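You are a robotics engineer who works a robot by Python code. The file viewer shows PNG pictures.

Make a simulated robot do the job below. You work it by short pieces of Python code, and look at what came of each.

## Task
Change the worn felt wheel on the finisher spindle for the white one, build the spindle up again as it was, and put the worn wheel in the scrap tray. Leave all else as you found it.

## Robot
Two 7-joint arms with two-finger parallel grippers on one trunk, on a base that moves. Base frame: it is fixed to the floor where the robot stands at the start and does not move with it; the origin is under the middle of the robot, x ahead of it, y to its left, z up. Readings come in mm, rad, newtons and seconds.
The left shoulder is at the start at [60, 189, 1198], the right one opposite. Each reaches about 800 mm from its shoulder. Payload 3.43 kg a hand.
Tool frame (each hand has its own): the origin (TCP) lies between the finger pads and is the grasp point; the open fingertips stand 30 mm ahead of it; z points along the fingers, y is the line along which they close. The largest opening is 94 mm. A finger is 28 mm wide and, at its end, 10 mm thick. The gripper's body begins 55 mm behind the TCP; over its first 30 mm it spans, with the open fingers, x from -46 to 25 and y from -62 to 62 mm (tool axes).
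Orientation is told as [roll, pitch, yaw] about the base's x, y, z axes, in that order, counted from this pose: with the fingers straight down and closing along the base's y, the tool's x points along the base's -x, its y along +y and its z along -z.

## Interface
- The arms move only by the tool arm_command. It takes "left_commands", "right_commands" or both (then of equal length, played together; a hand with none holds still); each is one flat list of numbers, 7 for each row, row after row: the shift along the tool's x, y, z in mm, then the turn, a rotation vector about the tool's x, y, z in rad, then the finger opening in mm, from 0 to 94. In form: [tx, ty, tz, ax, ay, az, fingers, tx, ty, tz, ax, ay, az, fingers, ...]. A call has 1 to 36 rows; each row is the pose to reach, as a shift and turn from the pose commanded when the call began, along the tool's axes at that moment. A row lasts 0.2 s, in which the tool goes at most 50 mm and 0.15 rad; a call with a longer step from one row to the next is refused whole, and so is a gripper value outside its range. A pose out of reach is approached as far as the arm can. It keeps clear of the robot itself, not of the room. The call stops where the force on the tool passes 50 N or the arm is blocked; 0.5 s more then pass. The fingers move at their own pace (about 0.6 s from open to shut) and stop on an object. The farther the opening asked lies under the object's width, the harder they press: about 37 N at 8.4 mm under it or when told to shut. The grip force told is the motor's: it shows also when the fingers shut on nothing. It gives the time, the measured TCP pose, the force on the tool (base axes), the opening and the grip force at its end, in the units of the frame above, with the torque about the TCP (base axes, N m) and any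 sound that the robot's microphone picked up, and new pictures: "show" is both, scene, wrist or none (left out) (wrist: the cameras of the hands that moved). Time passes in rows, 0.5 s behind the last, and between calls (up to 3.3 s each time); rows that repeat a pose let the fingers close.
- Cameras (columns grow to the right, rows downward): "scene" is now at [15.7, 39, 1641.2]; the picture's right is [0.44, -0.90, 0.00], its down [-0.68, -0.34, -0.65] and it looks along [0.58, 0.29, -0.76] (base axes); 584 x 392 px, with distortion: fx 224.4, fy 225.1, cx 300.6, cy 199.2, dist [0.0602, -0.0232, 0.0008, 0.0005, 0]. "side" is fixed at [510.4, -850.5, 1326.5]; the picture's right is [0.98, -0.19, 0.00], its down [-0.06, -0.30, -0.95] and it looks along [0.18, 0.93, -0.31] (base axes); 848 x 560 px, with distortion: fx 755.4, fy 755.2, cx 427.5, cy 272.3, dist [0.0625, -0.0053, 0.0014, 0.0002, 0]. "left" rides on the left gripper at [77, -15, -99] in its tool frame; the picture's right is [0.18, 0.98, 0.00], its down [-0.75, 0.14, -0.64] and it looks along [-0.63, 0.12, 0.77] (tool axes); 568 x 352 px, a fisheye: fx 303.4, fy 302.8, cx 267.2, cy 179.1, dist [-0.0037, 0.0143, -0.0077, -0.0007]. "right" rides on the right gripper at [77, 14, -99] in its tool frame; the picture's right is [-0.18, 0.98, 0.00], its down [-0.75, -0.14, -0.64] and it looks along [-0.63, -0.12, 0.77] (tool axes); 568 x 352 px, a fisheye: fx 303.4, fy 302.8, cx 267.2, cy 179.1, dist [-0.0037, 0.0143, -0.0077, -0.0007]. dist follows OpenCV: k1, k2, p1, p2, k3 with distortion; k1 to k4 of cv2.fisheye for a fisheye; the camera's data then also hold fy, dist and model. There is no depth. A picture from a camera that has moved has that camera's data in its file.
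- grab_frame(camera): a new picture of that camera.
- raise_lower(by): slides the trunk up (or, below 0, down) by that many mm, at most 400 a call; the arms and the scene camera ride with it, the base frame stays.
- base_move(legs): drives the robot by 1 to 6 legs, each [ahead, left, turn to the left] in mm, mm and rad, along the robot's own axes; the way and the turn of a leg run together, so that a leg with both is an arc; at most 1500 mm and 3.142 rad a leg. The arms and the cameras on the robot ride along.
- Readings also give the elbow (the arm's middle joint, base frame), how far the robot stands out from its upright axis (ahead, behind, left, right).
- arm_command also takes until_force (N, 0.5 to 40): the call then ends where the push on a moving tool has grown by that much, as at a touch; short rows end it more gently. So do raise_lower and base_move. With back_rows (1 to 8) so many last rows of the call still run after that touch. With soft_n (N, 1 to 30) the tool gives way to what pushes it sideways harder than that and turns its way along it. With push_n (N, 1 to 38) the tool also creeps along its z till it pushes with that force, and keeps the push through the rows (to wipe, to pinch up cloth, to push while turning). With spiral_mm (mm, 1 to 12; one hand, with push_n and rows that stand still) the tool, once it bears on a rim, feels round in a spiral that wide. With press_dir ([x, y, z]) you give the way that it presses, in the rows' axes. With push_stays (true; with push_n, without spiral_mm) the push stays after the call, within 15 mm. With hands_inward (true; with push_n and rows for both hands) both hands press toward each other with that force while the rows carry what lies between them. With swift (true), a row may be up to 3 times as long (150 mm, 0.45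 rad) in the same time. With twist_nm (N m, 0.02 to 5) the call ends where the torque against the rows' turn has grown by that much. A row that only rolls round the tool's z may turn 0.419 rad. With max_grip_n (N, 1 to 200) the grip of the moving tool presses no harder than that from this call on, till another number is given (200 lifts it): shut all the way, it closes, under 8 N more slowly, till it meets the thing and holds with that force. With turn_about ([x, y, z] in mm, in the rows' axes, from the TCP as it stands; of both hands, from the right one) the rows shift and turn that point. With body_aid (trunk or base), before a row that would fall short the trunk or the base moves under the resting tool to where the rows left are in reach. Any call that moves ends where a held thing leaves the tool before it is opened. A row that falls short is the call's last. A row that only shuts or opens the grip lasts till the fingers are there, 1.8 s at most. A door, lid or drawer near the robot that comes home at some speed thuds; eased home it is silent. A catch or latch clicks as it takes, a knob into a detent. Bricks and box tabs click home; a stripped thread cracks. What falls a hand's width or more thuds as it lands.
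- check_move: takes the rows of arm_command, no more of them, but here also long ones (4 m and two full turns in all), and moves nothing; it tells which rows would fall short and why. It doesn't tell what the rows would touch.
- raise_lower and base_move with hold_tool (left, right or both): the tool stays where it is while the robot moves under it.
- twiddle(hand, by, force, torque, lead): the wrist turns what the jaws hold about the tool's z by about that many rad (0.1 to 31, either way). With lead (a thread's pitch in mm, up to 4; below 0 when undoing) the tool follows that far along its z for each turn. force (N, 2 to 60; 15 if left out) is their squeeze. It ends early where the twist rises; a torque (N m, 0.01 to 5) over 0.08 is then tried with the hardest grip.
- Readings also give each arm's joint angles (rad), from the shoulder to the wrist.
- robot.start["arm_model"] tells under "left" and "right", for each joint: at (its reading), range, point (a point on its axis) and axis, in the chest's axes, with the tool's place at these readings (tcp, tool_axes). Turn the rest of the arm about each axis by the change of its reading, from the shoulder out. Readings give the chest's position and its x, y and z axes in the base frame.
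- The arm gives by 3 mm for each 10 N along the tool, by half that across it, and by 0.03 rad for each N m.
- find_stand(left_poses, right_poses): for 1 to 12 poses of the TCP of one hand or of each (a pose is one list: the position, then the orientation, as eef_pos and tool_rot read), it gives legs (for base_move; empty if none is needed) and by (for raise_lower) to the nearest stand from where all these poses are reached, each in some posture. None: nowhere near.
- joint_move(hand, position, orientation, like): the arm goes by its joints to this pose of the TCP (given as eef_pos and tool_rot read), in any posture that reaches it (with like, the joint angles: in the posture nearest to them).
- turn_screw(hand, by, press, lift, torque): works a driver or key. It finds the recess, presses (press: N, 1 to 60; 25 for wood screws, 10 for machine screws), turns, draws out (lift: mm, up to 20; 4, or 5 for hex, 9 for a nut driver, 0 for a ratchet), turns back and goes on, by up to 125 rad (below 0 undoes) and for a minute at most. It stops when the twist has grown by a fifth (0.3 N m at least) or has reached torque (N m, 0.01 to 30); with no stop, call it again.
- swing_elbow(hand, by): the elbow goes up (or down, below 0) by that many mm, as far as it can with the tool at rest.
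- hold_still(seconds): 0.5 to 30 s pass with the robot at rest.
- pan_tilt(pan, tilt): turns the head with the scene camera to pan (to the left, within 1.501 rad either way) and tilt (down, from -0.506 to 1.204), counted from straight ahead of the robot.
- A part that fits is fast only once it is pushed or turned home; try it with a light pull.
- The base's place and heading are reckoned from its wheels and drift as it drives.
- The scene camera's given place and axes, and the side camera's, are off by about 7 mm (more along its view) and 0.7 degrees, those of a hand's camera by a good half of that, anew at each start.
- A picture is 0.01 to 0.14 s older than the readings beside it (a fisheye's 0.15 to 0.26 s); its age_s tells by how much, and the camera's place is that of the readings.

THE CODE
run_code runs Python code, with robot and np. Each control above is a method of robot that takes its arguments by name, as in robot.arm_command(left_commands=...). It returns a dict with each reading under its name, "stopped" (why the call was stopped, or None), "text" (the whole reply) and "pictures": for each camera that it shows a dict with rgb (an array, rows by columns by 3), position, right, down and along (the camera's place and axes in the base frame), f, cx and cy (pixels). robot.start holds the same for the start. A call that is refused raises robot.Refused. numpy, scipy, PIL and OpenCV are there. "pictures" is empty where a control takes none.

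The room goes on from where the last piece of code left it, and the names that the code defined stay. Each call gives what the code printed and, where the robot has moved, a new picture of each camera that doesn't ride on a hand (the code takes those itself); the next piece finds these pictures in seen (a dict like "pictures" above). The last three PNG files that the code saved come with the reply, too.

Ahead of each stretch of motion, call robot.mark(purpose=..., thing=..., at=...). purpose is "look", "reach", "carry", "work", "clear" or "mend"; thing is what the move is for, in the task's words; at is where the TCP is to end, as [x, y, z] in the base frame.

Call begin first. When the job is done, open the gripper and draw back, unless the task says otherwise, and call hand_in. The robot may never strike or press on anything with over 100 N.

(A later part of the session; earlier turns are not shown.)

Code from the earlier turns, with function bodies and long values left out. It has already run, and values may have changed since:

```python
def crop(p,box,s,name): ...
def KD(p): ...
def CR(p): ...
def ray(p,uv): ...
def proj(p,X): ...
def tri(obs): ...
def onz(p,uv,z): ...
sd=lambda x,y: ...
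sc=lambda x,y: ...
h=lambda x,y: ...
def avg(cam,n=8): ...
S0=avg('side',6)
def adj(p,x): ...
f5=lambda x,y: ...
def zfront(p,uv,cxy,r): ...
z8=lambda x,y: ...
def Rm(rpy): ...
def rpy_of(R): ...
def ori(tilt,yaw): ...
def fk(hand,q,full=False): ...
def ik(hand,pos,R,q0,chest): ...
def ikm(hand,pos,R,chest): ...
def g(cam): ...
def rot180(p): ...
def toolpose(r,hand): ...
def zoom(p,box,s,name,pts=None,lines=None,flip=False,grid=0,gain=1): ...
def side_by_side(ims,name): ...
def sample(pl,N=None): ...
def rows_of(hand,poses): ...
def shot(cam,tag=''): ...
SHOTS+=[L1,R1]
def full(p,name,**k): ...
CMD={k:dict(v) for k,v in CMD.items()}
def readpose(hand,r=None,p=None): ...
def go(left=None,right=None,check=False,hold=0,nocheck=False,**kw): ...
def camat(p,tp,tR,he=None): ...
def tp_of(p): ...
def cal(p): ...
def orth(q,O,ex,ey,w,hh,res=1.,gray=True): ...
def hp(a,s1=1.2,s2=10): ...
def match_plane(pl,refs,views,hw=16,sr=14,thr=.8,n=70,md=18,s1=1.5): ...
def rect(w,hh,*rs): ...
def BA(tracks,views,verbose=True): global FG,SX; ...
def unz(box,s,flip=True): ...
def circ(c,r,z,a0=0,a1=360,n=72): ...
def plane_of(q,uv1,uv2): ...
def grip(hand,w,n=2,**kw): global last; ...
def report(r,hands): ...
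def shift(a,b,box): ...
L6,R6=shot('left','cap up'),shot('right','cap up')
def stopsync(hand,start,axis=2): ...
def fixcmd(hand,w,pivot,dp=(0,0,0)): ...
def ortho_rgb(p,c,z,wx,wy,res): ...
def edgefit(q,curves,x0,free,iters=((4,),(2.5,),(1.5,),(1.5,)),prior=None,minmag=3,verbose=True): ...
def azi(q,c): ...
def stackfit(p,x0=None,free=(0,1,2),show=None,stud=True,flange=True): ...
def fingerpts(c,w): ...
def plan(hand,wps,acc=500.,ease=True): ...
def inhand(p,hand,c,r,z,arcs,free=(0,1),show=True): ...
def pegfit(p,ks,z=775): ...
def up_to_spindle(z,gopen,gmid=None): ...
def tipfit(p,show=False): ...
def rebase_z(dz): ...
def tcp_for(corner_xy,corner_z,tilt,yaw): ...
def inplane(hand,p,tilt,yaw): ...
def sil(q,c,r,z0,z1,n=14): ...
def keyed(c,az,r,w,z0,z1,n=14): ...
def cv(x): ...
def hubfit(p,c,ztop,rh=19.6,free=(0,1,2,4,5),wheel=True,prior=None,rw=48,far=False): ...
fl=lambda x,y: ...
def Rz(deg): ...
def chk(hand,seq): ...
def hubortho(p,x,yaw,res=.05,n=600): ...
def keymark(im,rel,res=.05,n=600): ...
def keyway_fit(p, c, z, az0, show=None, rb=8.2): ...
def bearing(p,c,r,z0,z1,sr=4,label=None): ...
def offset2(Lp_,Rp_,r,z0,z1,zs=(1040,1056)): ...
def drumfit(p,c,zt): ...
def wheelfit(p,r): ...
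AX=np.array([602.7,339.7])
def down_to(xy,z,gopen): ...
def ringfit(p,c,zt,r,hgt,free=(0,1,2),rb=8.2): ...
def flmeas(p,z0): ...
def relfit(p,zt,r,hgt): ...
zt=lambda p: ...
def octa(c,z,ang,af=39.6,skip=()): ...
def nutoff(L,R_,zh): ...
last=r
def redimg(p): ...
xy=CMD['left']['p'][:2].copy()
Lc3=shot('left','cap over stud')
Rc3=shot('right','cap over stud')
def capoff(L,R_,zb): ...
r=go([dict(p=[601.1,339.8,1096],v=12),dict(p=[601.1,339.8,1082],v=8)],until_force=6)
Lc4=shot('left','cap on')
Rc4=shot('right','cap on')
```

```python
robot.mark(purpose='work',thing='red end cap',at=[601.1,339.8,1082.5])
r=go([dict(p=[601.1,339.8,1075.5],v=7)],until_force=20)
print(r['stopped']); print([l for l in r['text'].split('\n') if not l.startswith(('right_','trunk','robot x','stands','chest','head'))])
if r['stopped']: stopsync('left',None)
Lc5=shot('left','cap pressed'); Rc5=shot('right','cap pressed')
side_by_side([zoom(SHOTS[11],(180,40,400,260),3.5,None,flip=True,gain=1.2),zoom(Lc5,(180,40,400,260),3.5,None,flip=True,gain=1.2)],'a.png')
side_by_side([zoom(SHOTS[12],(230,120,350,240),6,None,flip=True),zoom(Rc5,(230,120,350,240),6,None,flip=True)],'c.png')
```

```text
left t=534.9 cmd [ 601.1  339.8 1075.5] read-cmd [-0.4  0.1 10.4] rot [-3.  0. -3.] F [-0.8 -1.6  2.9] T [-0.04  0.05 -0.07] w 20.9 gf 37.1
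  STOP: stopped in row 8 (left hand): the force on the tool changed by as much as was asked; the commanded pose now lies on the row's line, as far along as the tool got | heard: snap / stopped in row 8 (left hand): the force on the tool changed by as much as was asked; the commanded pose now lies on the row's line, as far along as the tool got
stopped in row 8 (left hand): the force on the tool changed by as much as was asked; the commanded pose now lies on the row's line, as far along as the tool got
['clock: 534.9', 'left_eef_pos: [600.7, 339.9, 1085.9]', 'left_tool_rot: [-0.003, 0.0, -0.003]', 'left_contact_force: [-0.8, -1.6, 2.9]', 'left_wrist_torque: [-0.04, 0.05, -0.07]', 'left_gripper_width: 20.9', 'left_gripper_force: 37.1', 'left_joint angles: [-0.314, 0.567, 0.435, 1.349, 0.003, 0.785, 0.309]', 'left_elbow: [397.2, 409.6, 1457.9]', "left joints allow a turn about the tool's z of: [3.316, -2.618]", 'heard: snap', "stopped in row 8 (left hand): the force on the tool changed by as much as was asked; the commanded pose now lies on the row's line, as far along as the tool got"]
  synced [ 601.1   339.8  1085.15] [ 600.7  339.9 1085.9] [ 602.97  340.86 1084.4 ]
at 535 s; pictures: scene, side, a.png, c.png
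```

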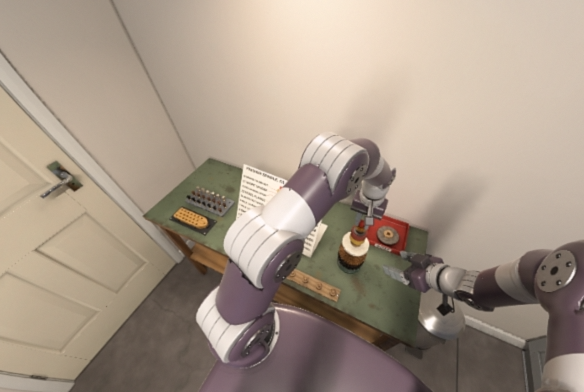

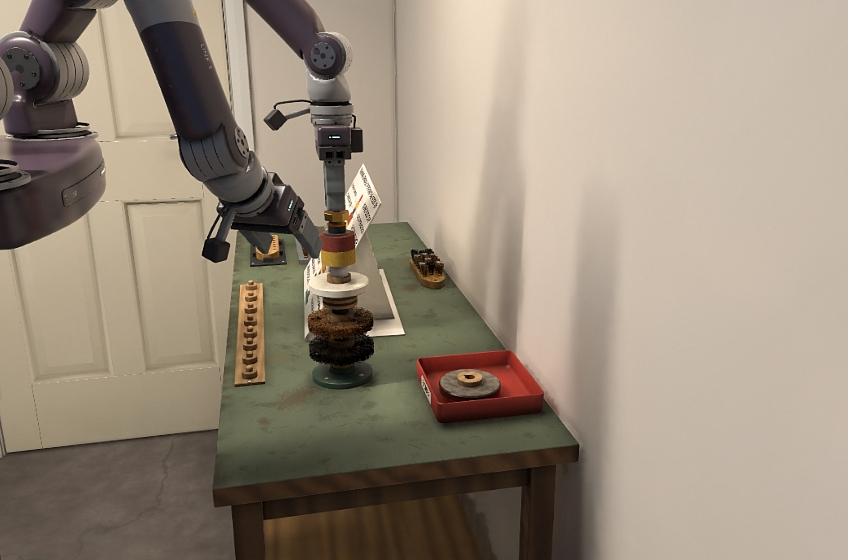

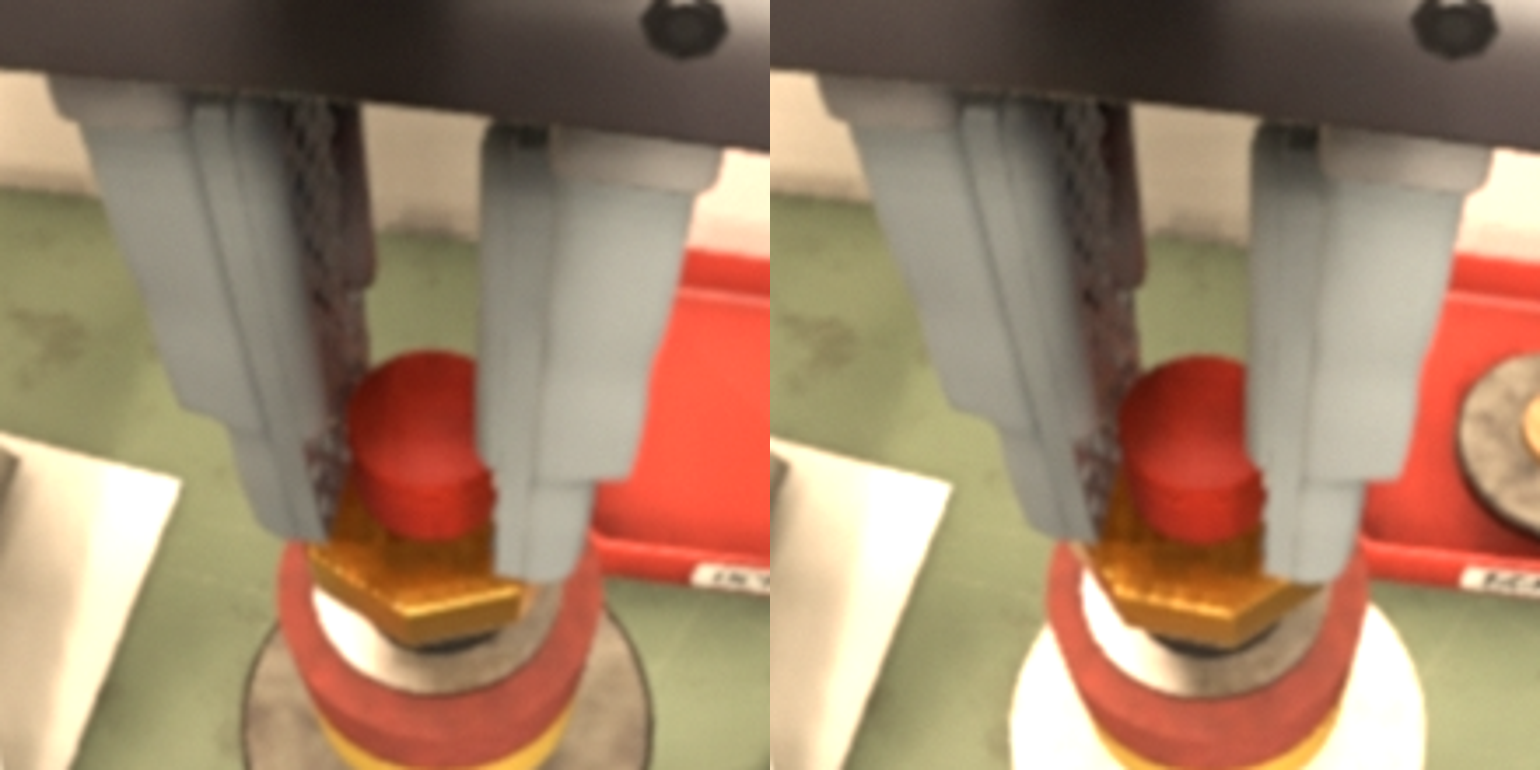

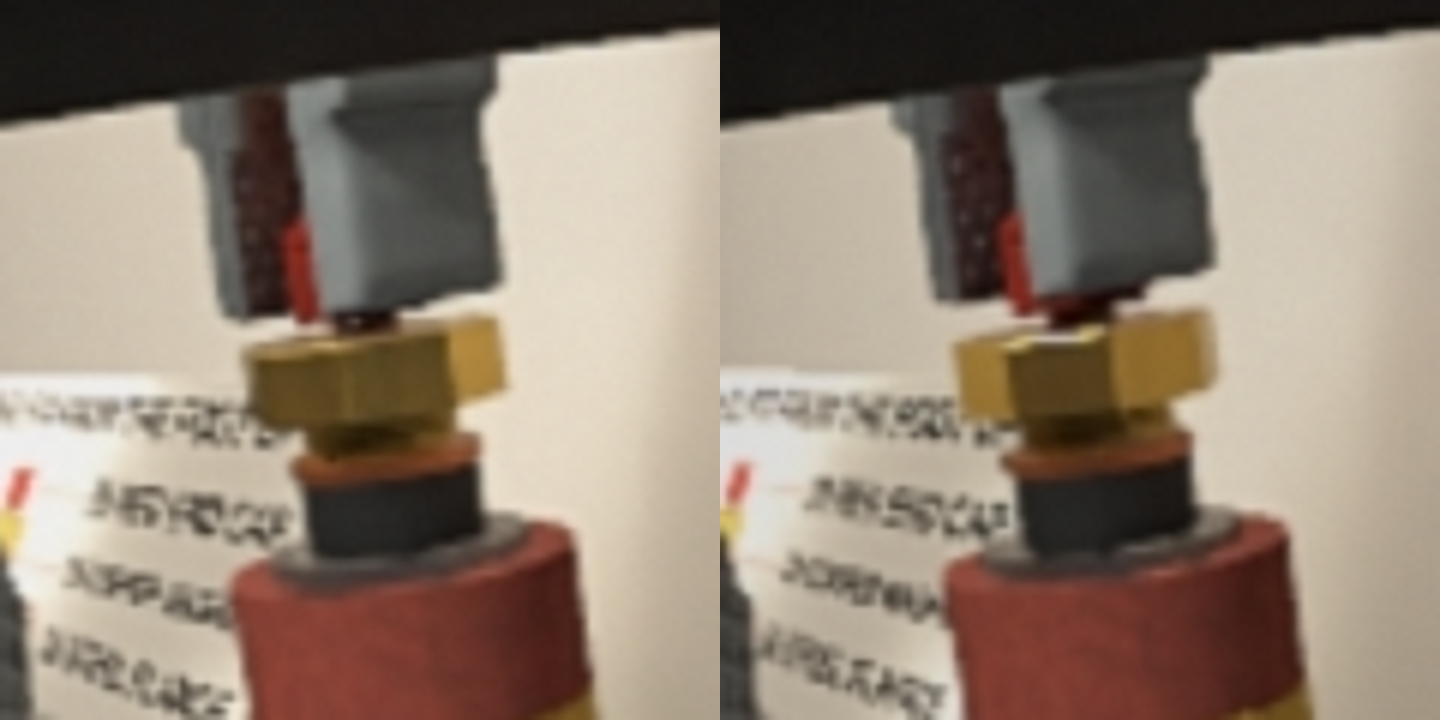

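```python
z=CMD['left']['p'][2]
r=go([dict(p=[601.1,339.8,z+1.8],v=4)],hold=3)
print([l for l in r['text'].split('\n') if not l.startswith(('right_','trunk','robot x','stands','chest','head'))])
Rc6=shot('right','cap pulled')
side_by_side([zoom(Rc5,(230,120,350,240),6,None,flip=True),zoom(Rc6,(230,120,350,240),6,None,flip=True)],'c.png')
```

```text
left t=536.1 cmd [ 601.1   339.8  1086.95] read-cmd [-0.4   0.2  -1.05] rot [-5.  0. -3.] F [-0.8 -3.8 -2.4] T [-0.1  -0.02  0.01] w 20.9 gf 37.0
['clock: 536.1', 'left_eef_pos: [600.7, 340.0, 1085.9]', 'left_tool_rot: [-0.005, 0.0, -0.003]', 'left_contact_force: [-0.8, -3.8, -2.4]', 'left_mean force: [0.01, -3.68, -2.85]', 'left_wrist_torque: [-0.1, -0.02, 0.01]', 'left_gripper_width: 20.9', 'left_gripper_force: 37.0', 'left_joint angles: [-0.312, 0.562, 0.438, 1.354, 0.003, 0.782, 0.307]', 'left_elbow: [393.7, 408.0, 1457.9]', "left joints allow a turn about the tool's z of: [3.316, -2.618]"]
at 536 s; pictures: scene, side, c.png
```

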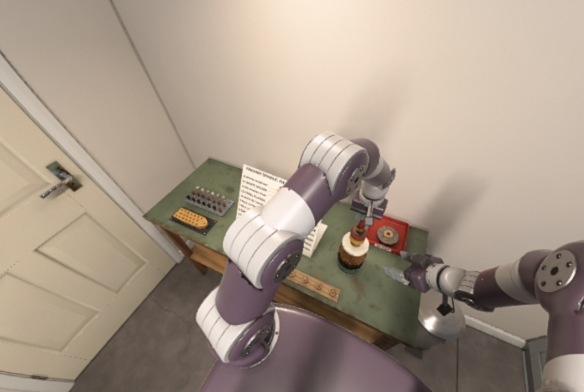

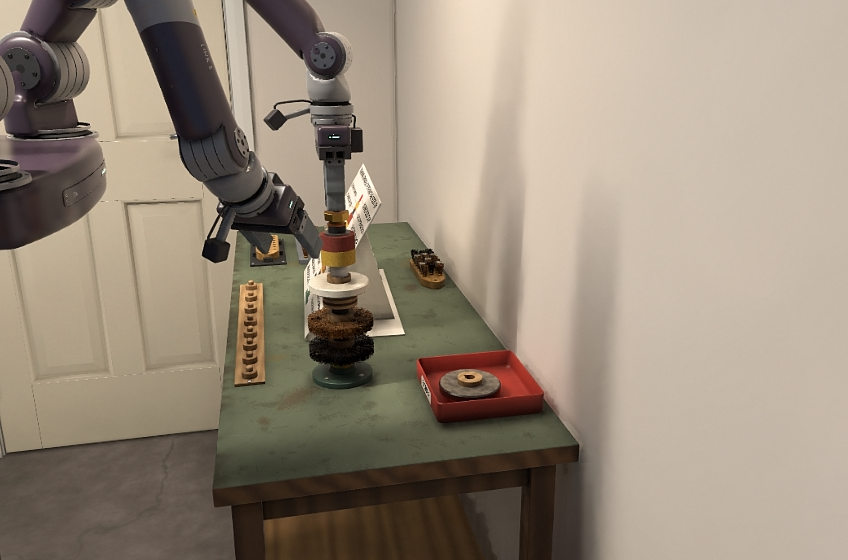

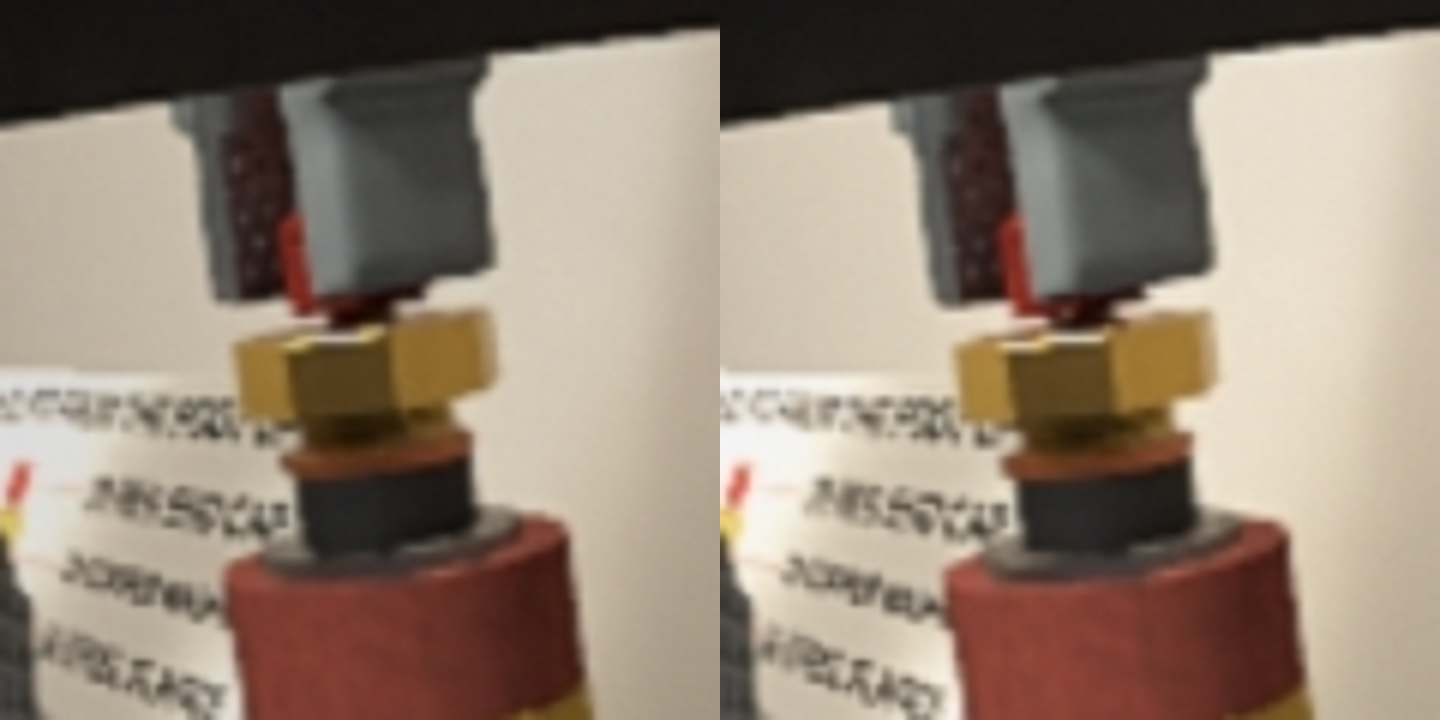

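```python
robot.mark(purpose='clear',thing='red end cap',at=[450,400,1170])
grip('left',50,n=1)
r=go([dict(p=[601.1,339.8,1110],v=100),dict(p=[601.1,339.8,1160],v=200,b=35,g=70),dict(p=[450,400,1170],v=220)])
Rend=shot('right','end'); Send=shot('side','end')
side_by_side([zoom(SHOTS[3],(200,0,380,240),4,None,flip=True,gain=1.15),zoom(Rend,(200,0,380,240),4,None,flip=True,gain=1.15)],'a.png')
side_by_side([zoom(SHOTS[3],(245,150,335,240),8,None,flip=True),zoom(Rend,(245,150,335,240),8,None,flip=True)],'b.png')
side_by_side([zoom(S0,(200,150,560,440),2.5,None),zoom(Send,(200,150,560,440),2.5,None)],'c.png')
```

```text
left t=537.5 cmd [ 601.1   339.8  1086.95] read-cmd [-0.9   0.1  -0.85] rot [-3.  0. -3.] F [-0.5 -0.2  0. ] T [-0.01 -0.01  0.01] w 50.0 gf 0.0
left t=540.1 cmd [ 450.  400. 1170.] read-cmd [-1.   0.8 -0.9] rot [-3.  0. -3.] F [-0.3 -0.7  0. ] T [0.   0.03 0.02] w 69.6 gf 0.1
at 540 s; pictures: scene, side, a.png, b.png, c.png
```

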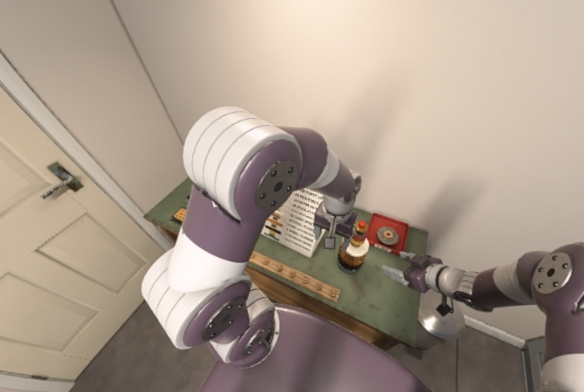

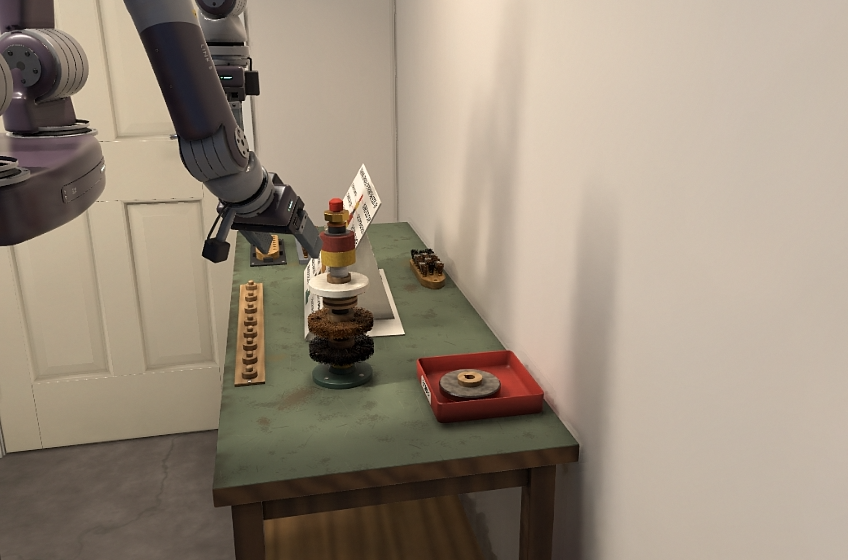

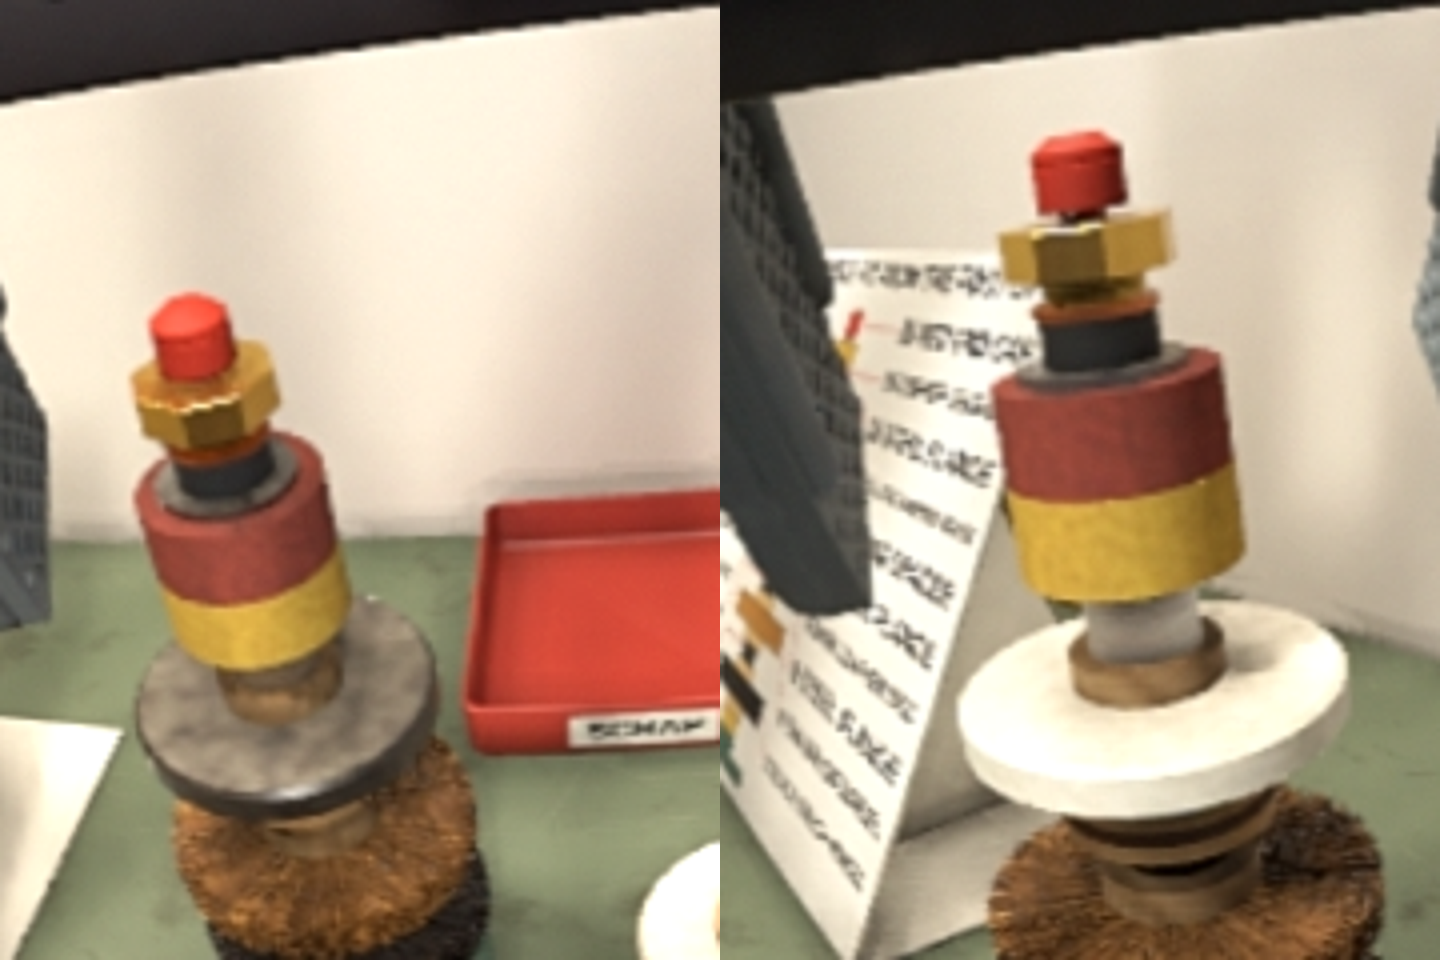

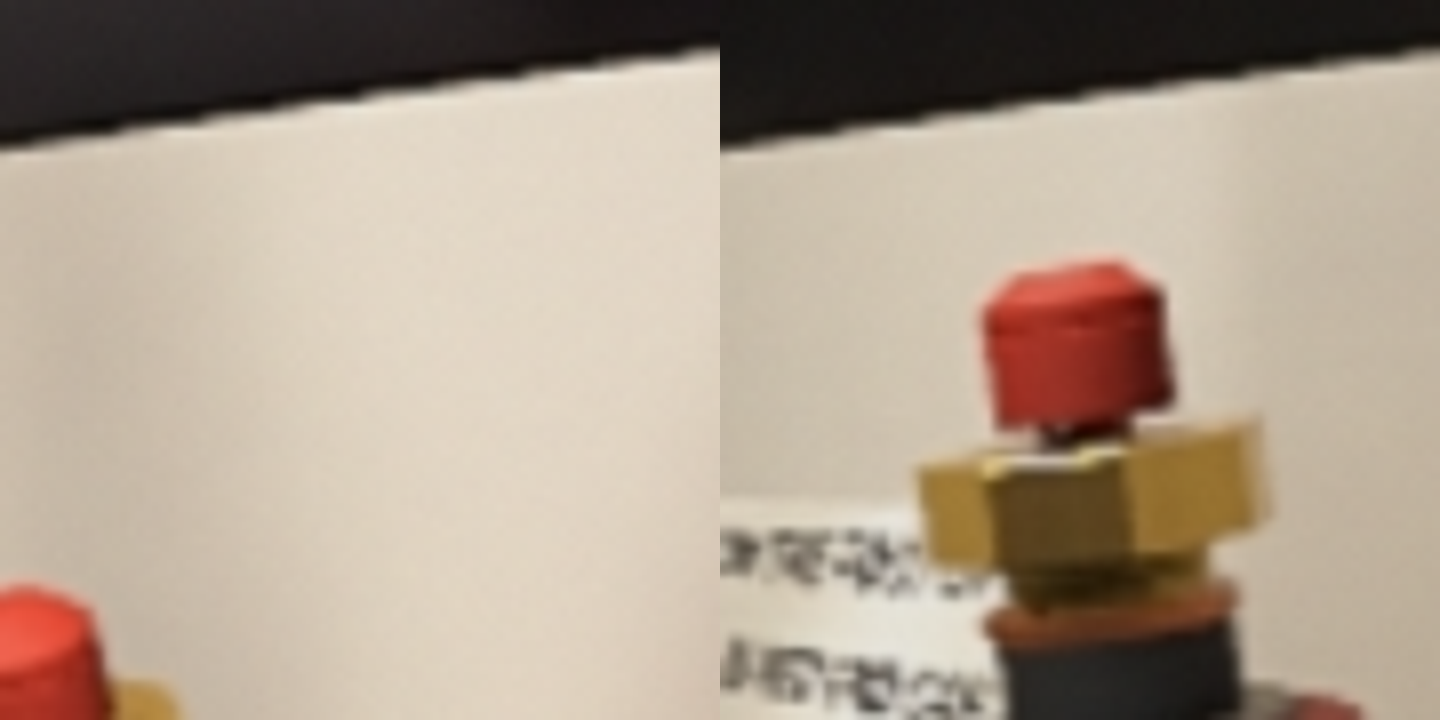

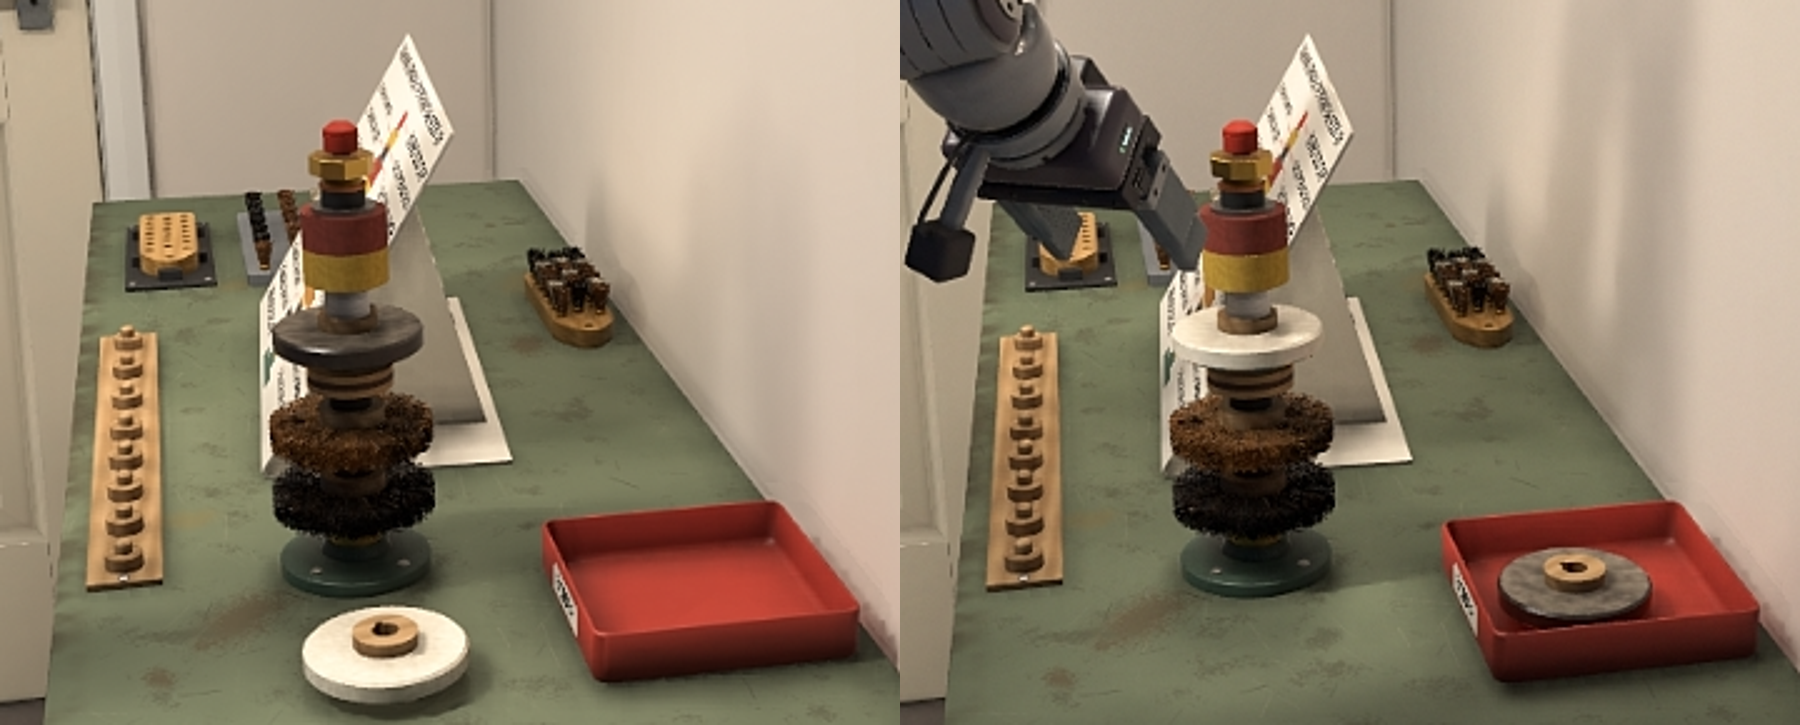

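```python
c=CMD['right']; tgt=c['p']+np.array([-45,-70,50.])
robot.mark(purpose='clear',thing='finisher spindle',at=[float(v) for v in tgt])
r=go(right=[dict(p=tgt,v=150)])
Send=shot('side','end')
side_by_side([zoom(S0,(295,190,385,325),7,None,gain=1.2),zoom(Send,(295,190,385,325),7,None,gain=1.2)],'a.png')
side_by_side([zoom(S0,(200,150,560,440),2.5,None),zoom(Send,(200,150,560,440),2.5,None)],'c.png')
```

```text
right t=541.8 cmd [ 473.53  127.18 1099.85] read-cmd [-1.13 -1.28 -0.05] rot [ 1. -6.  3.] F [-0.2 -0.5  0. ] T [ 0.01 -0.03 -0.01] w 69.7 gf 0.0
at 542 s; pictures: scene, side, a.png, c.png
```

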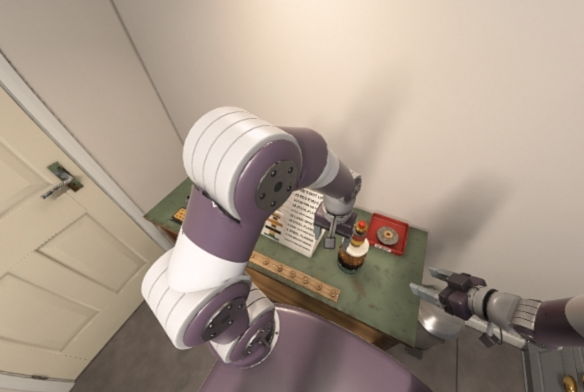

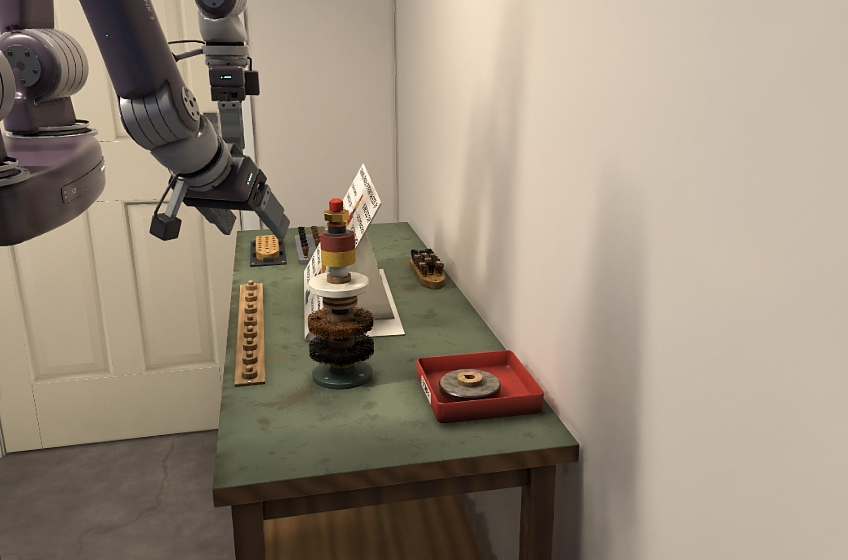

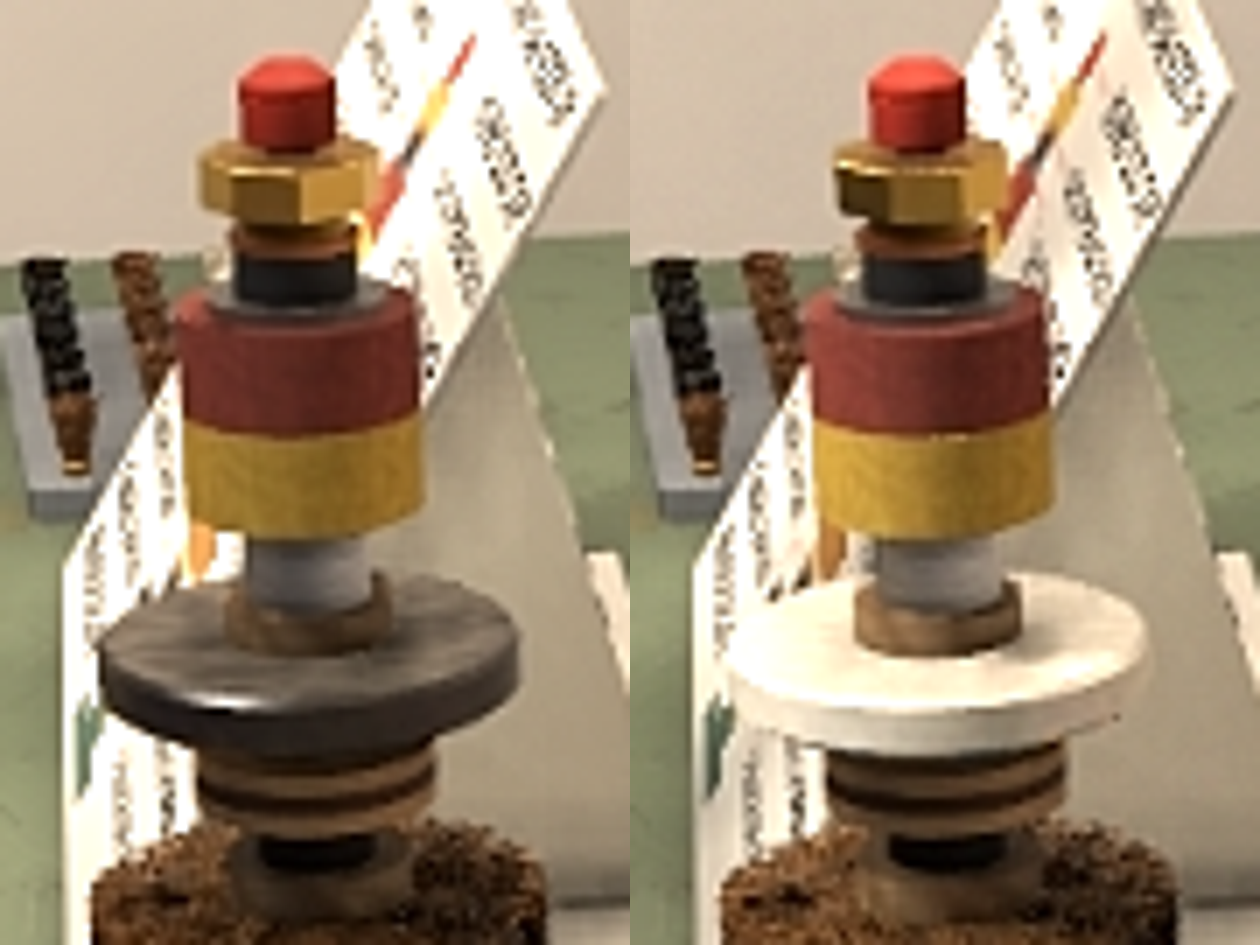

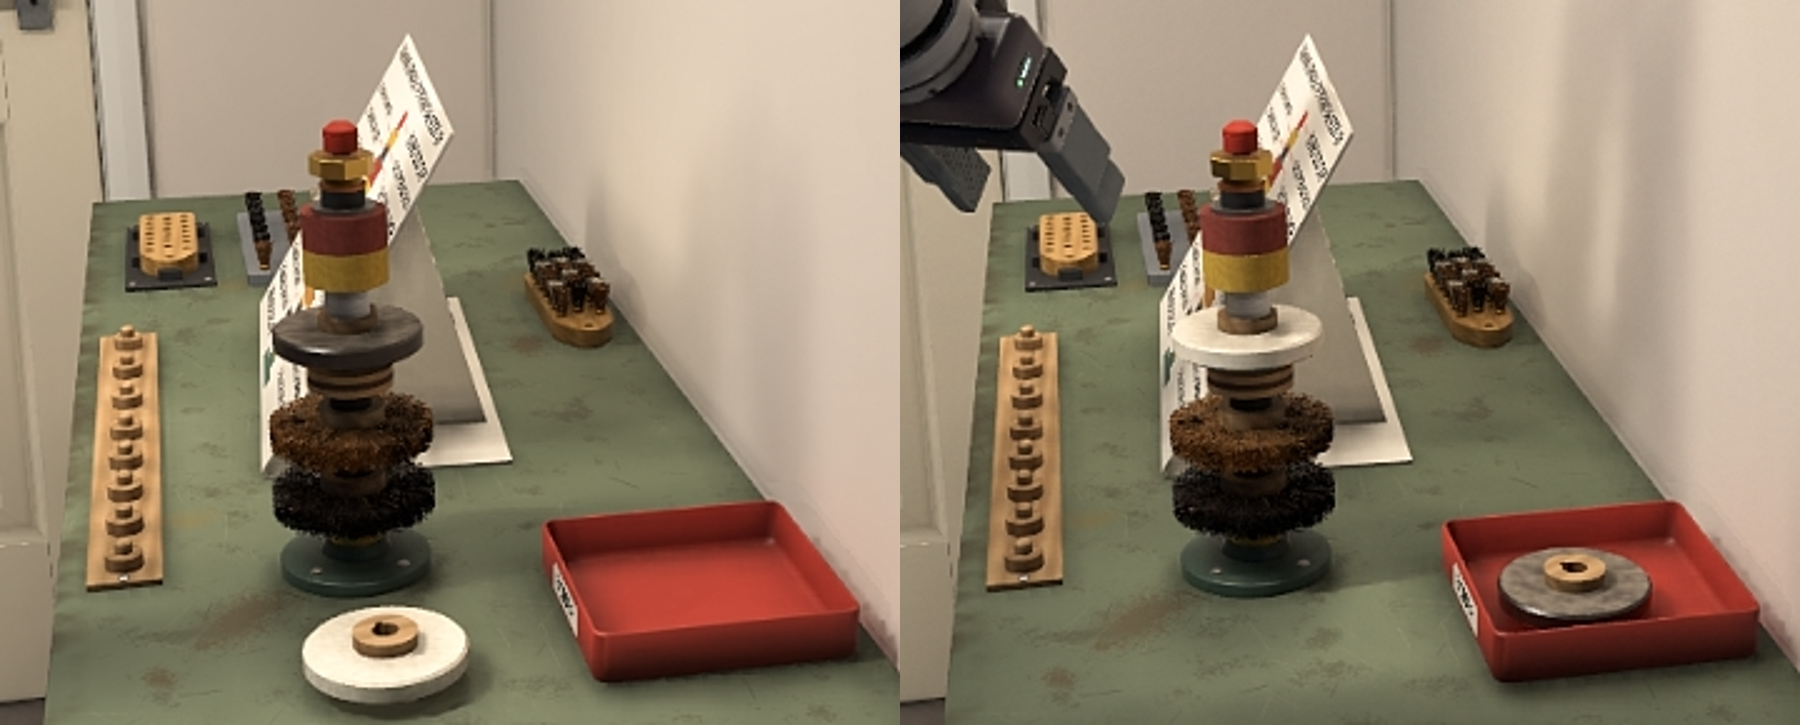

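Request:
hand_in()

```text
Handed in.
```

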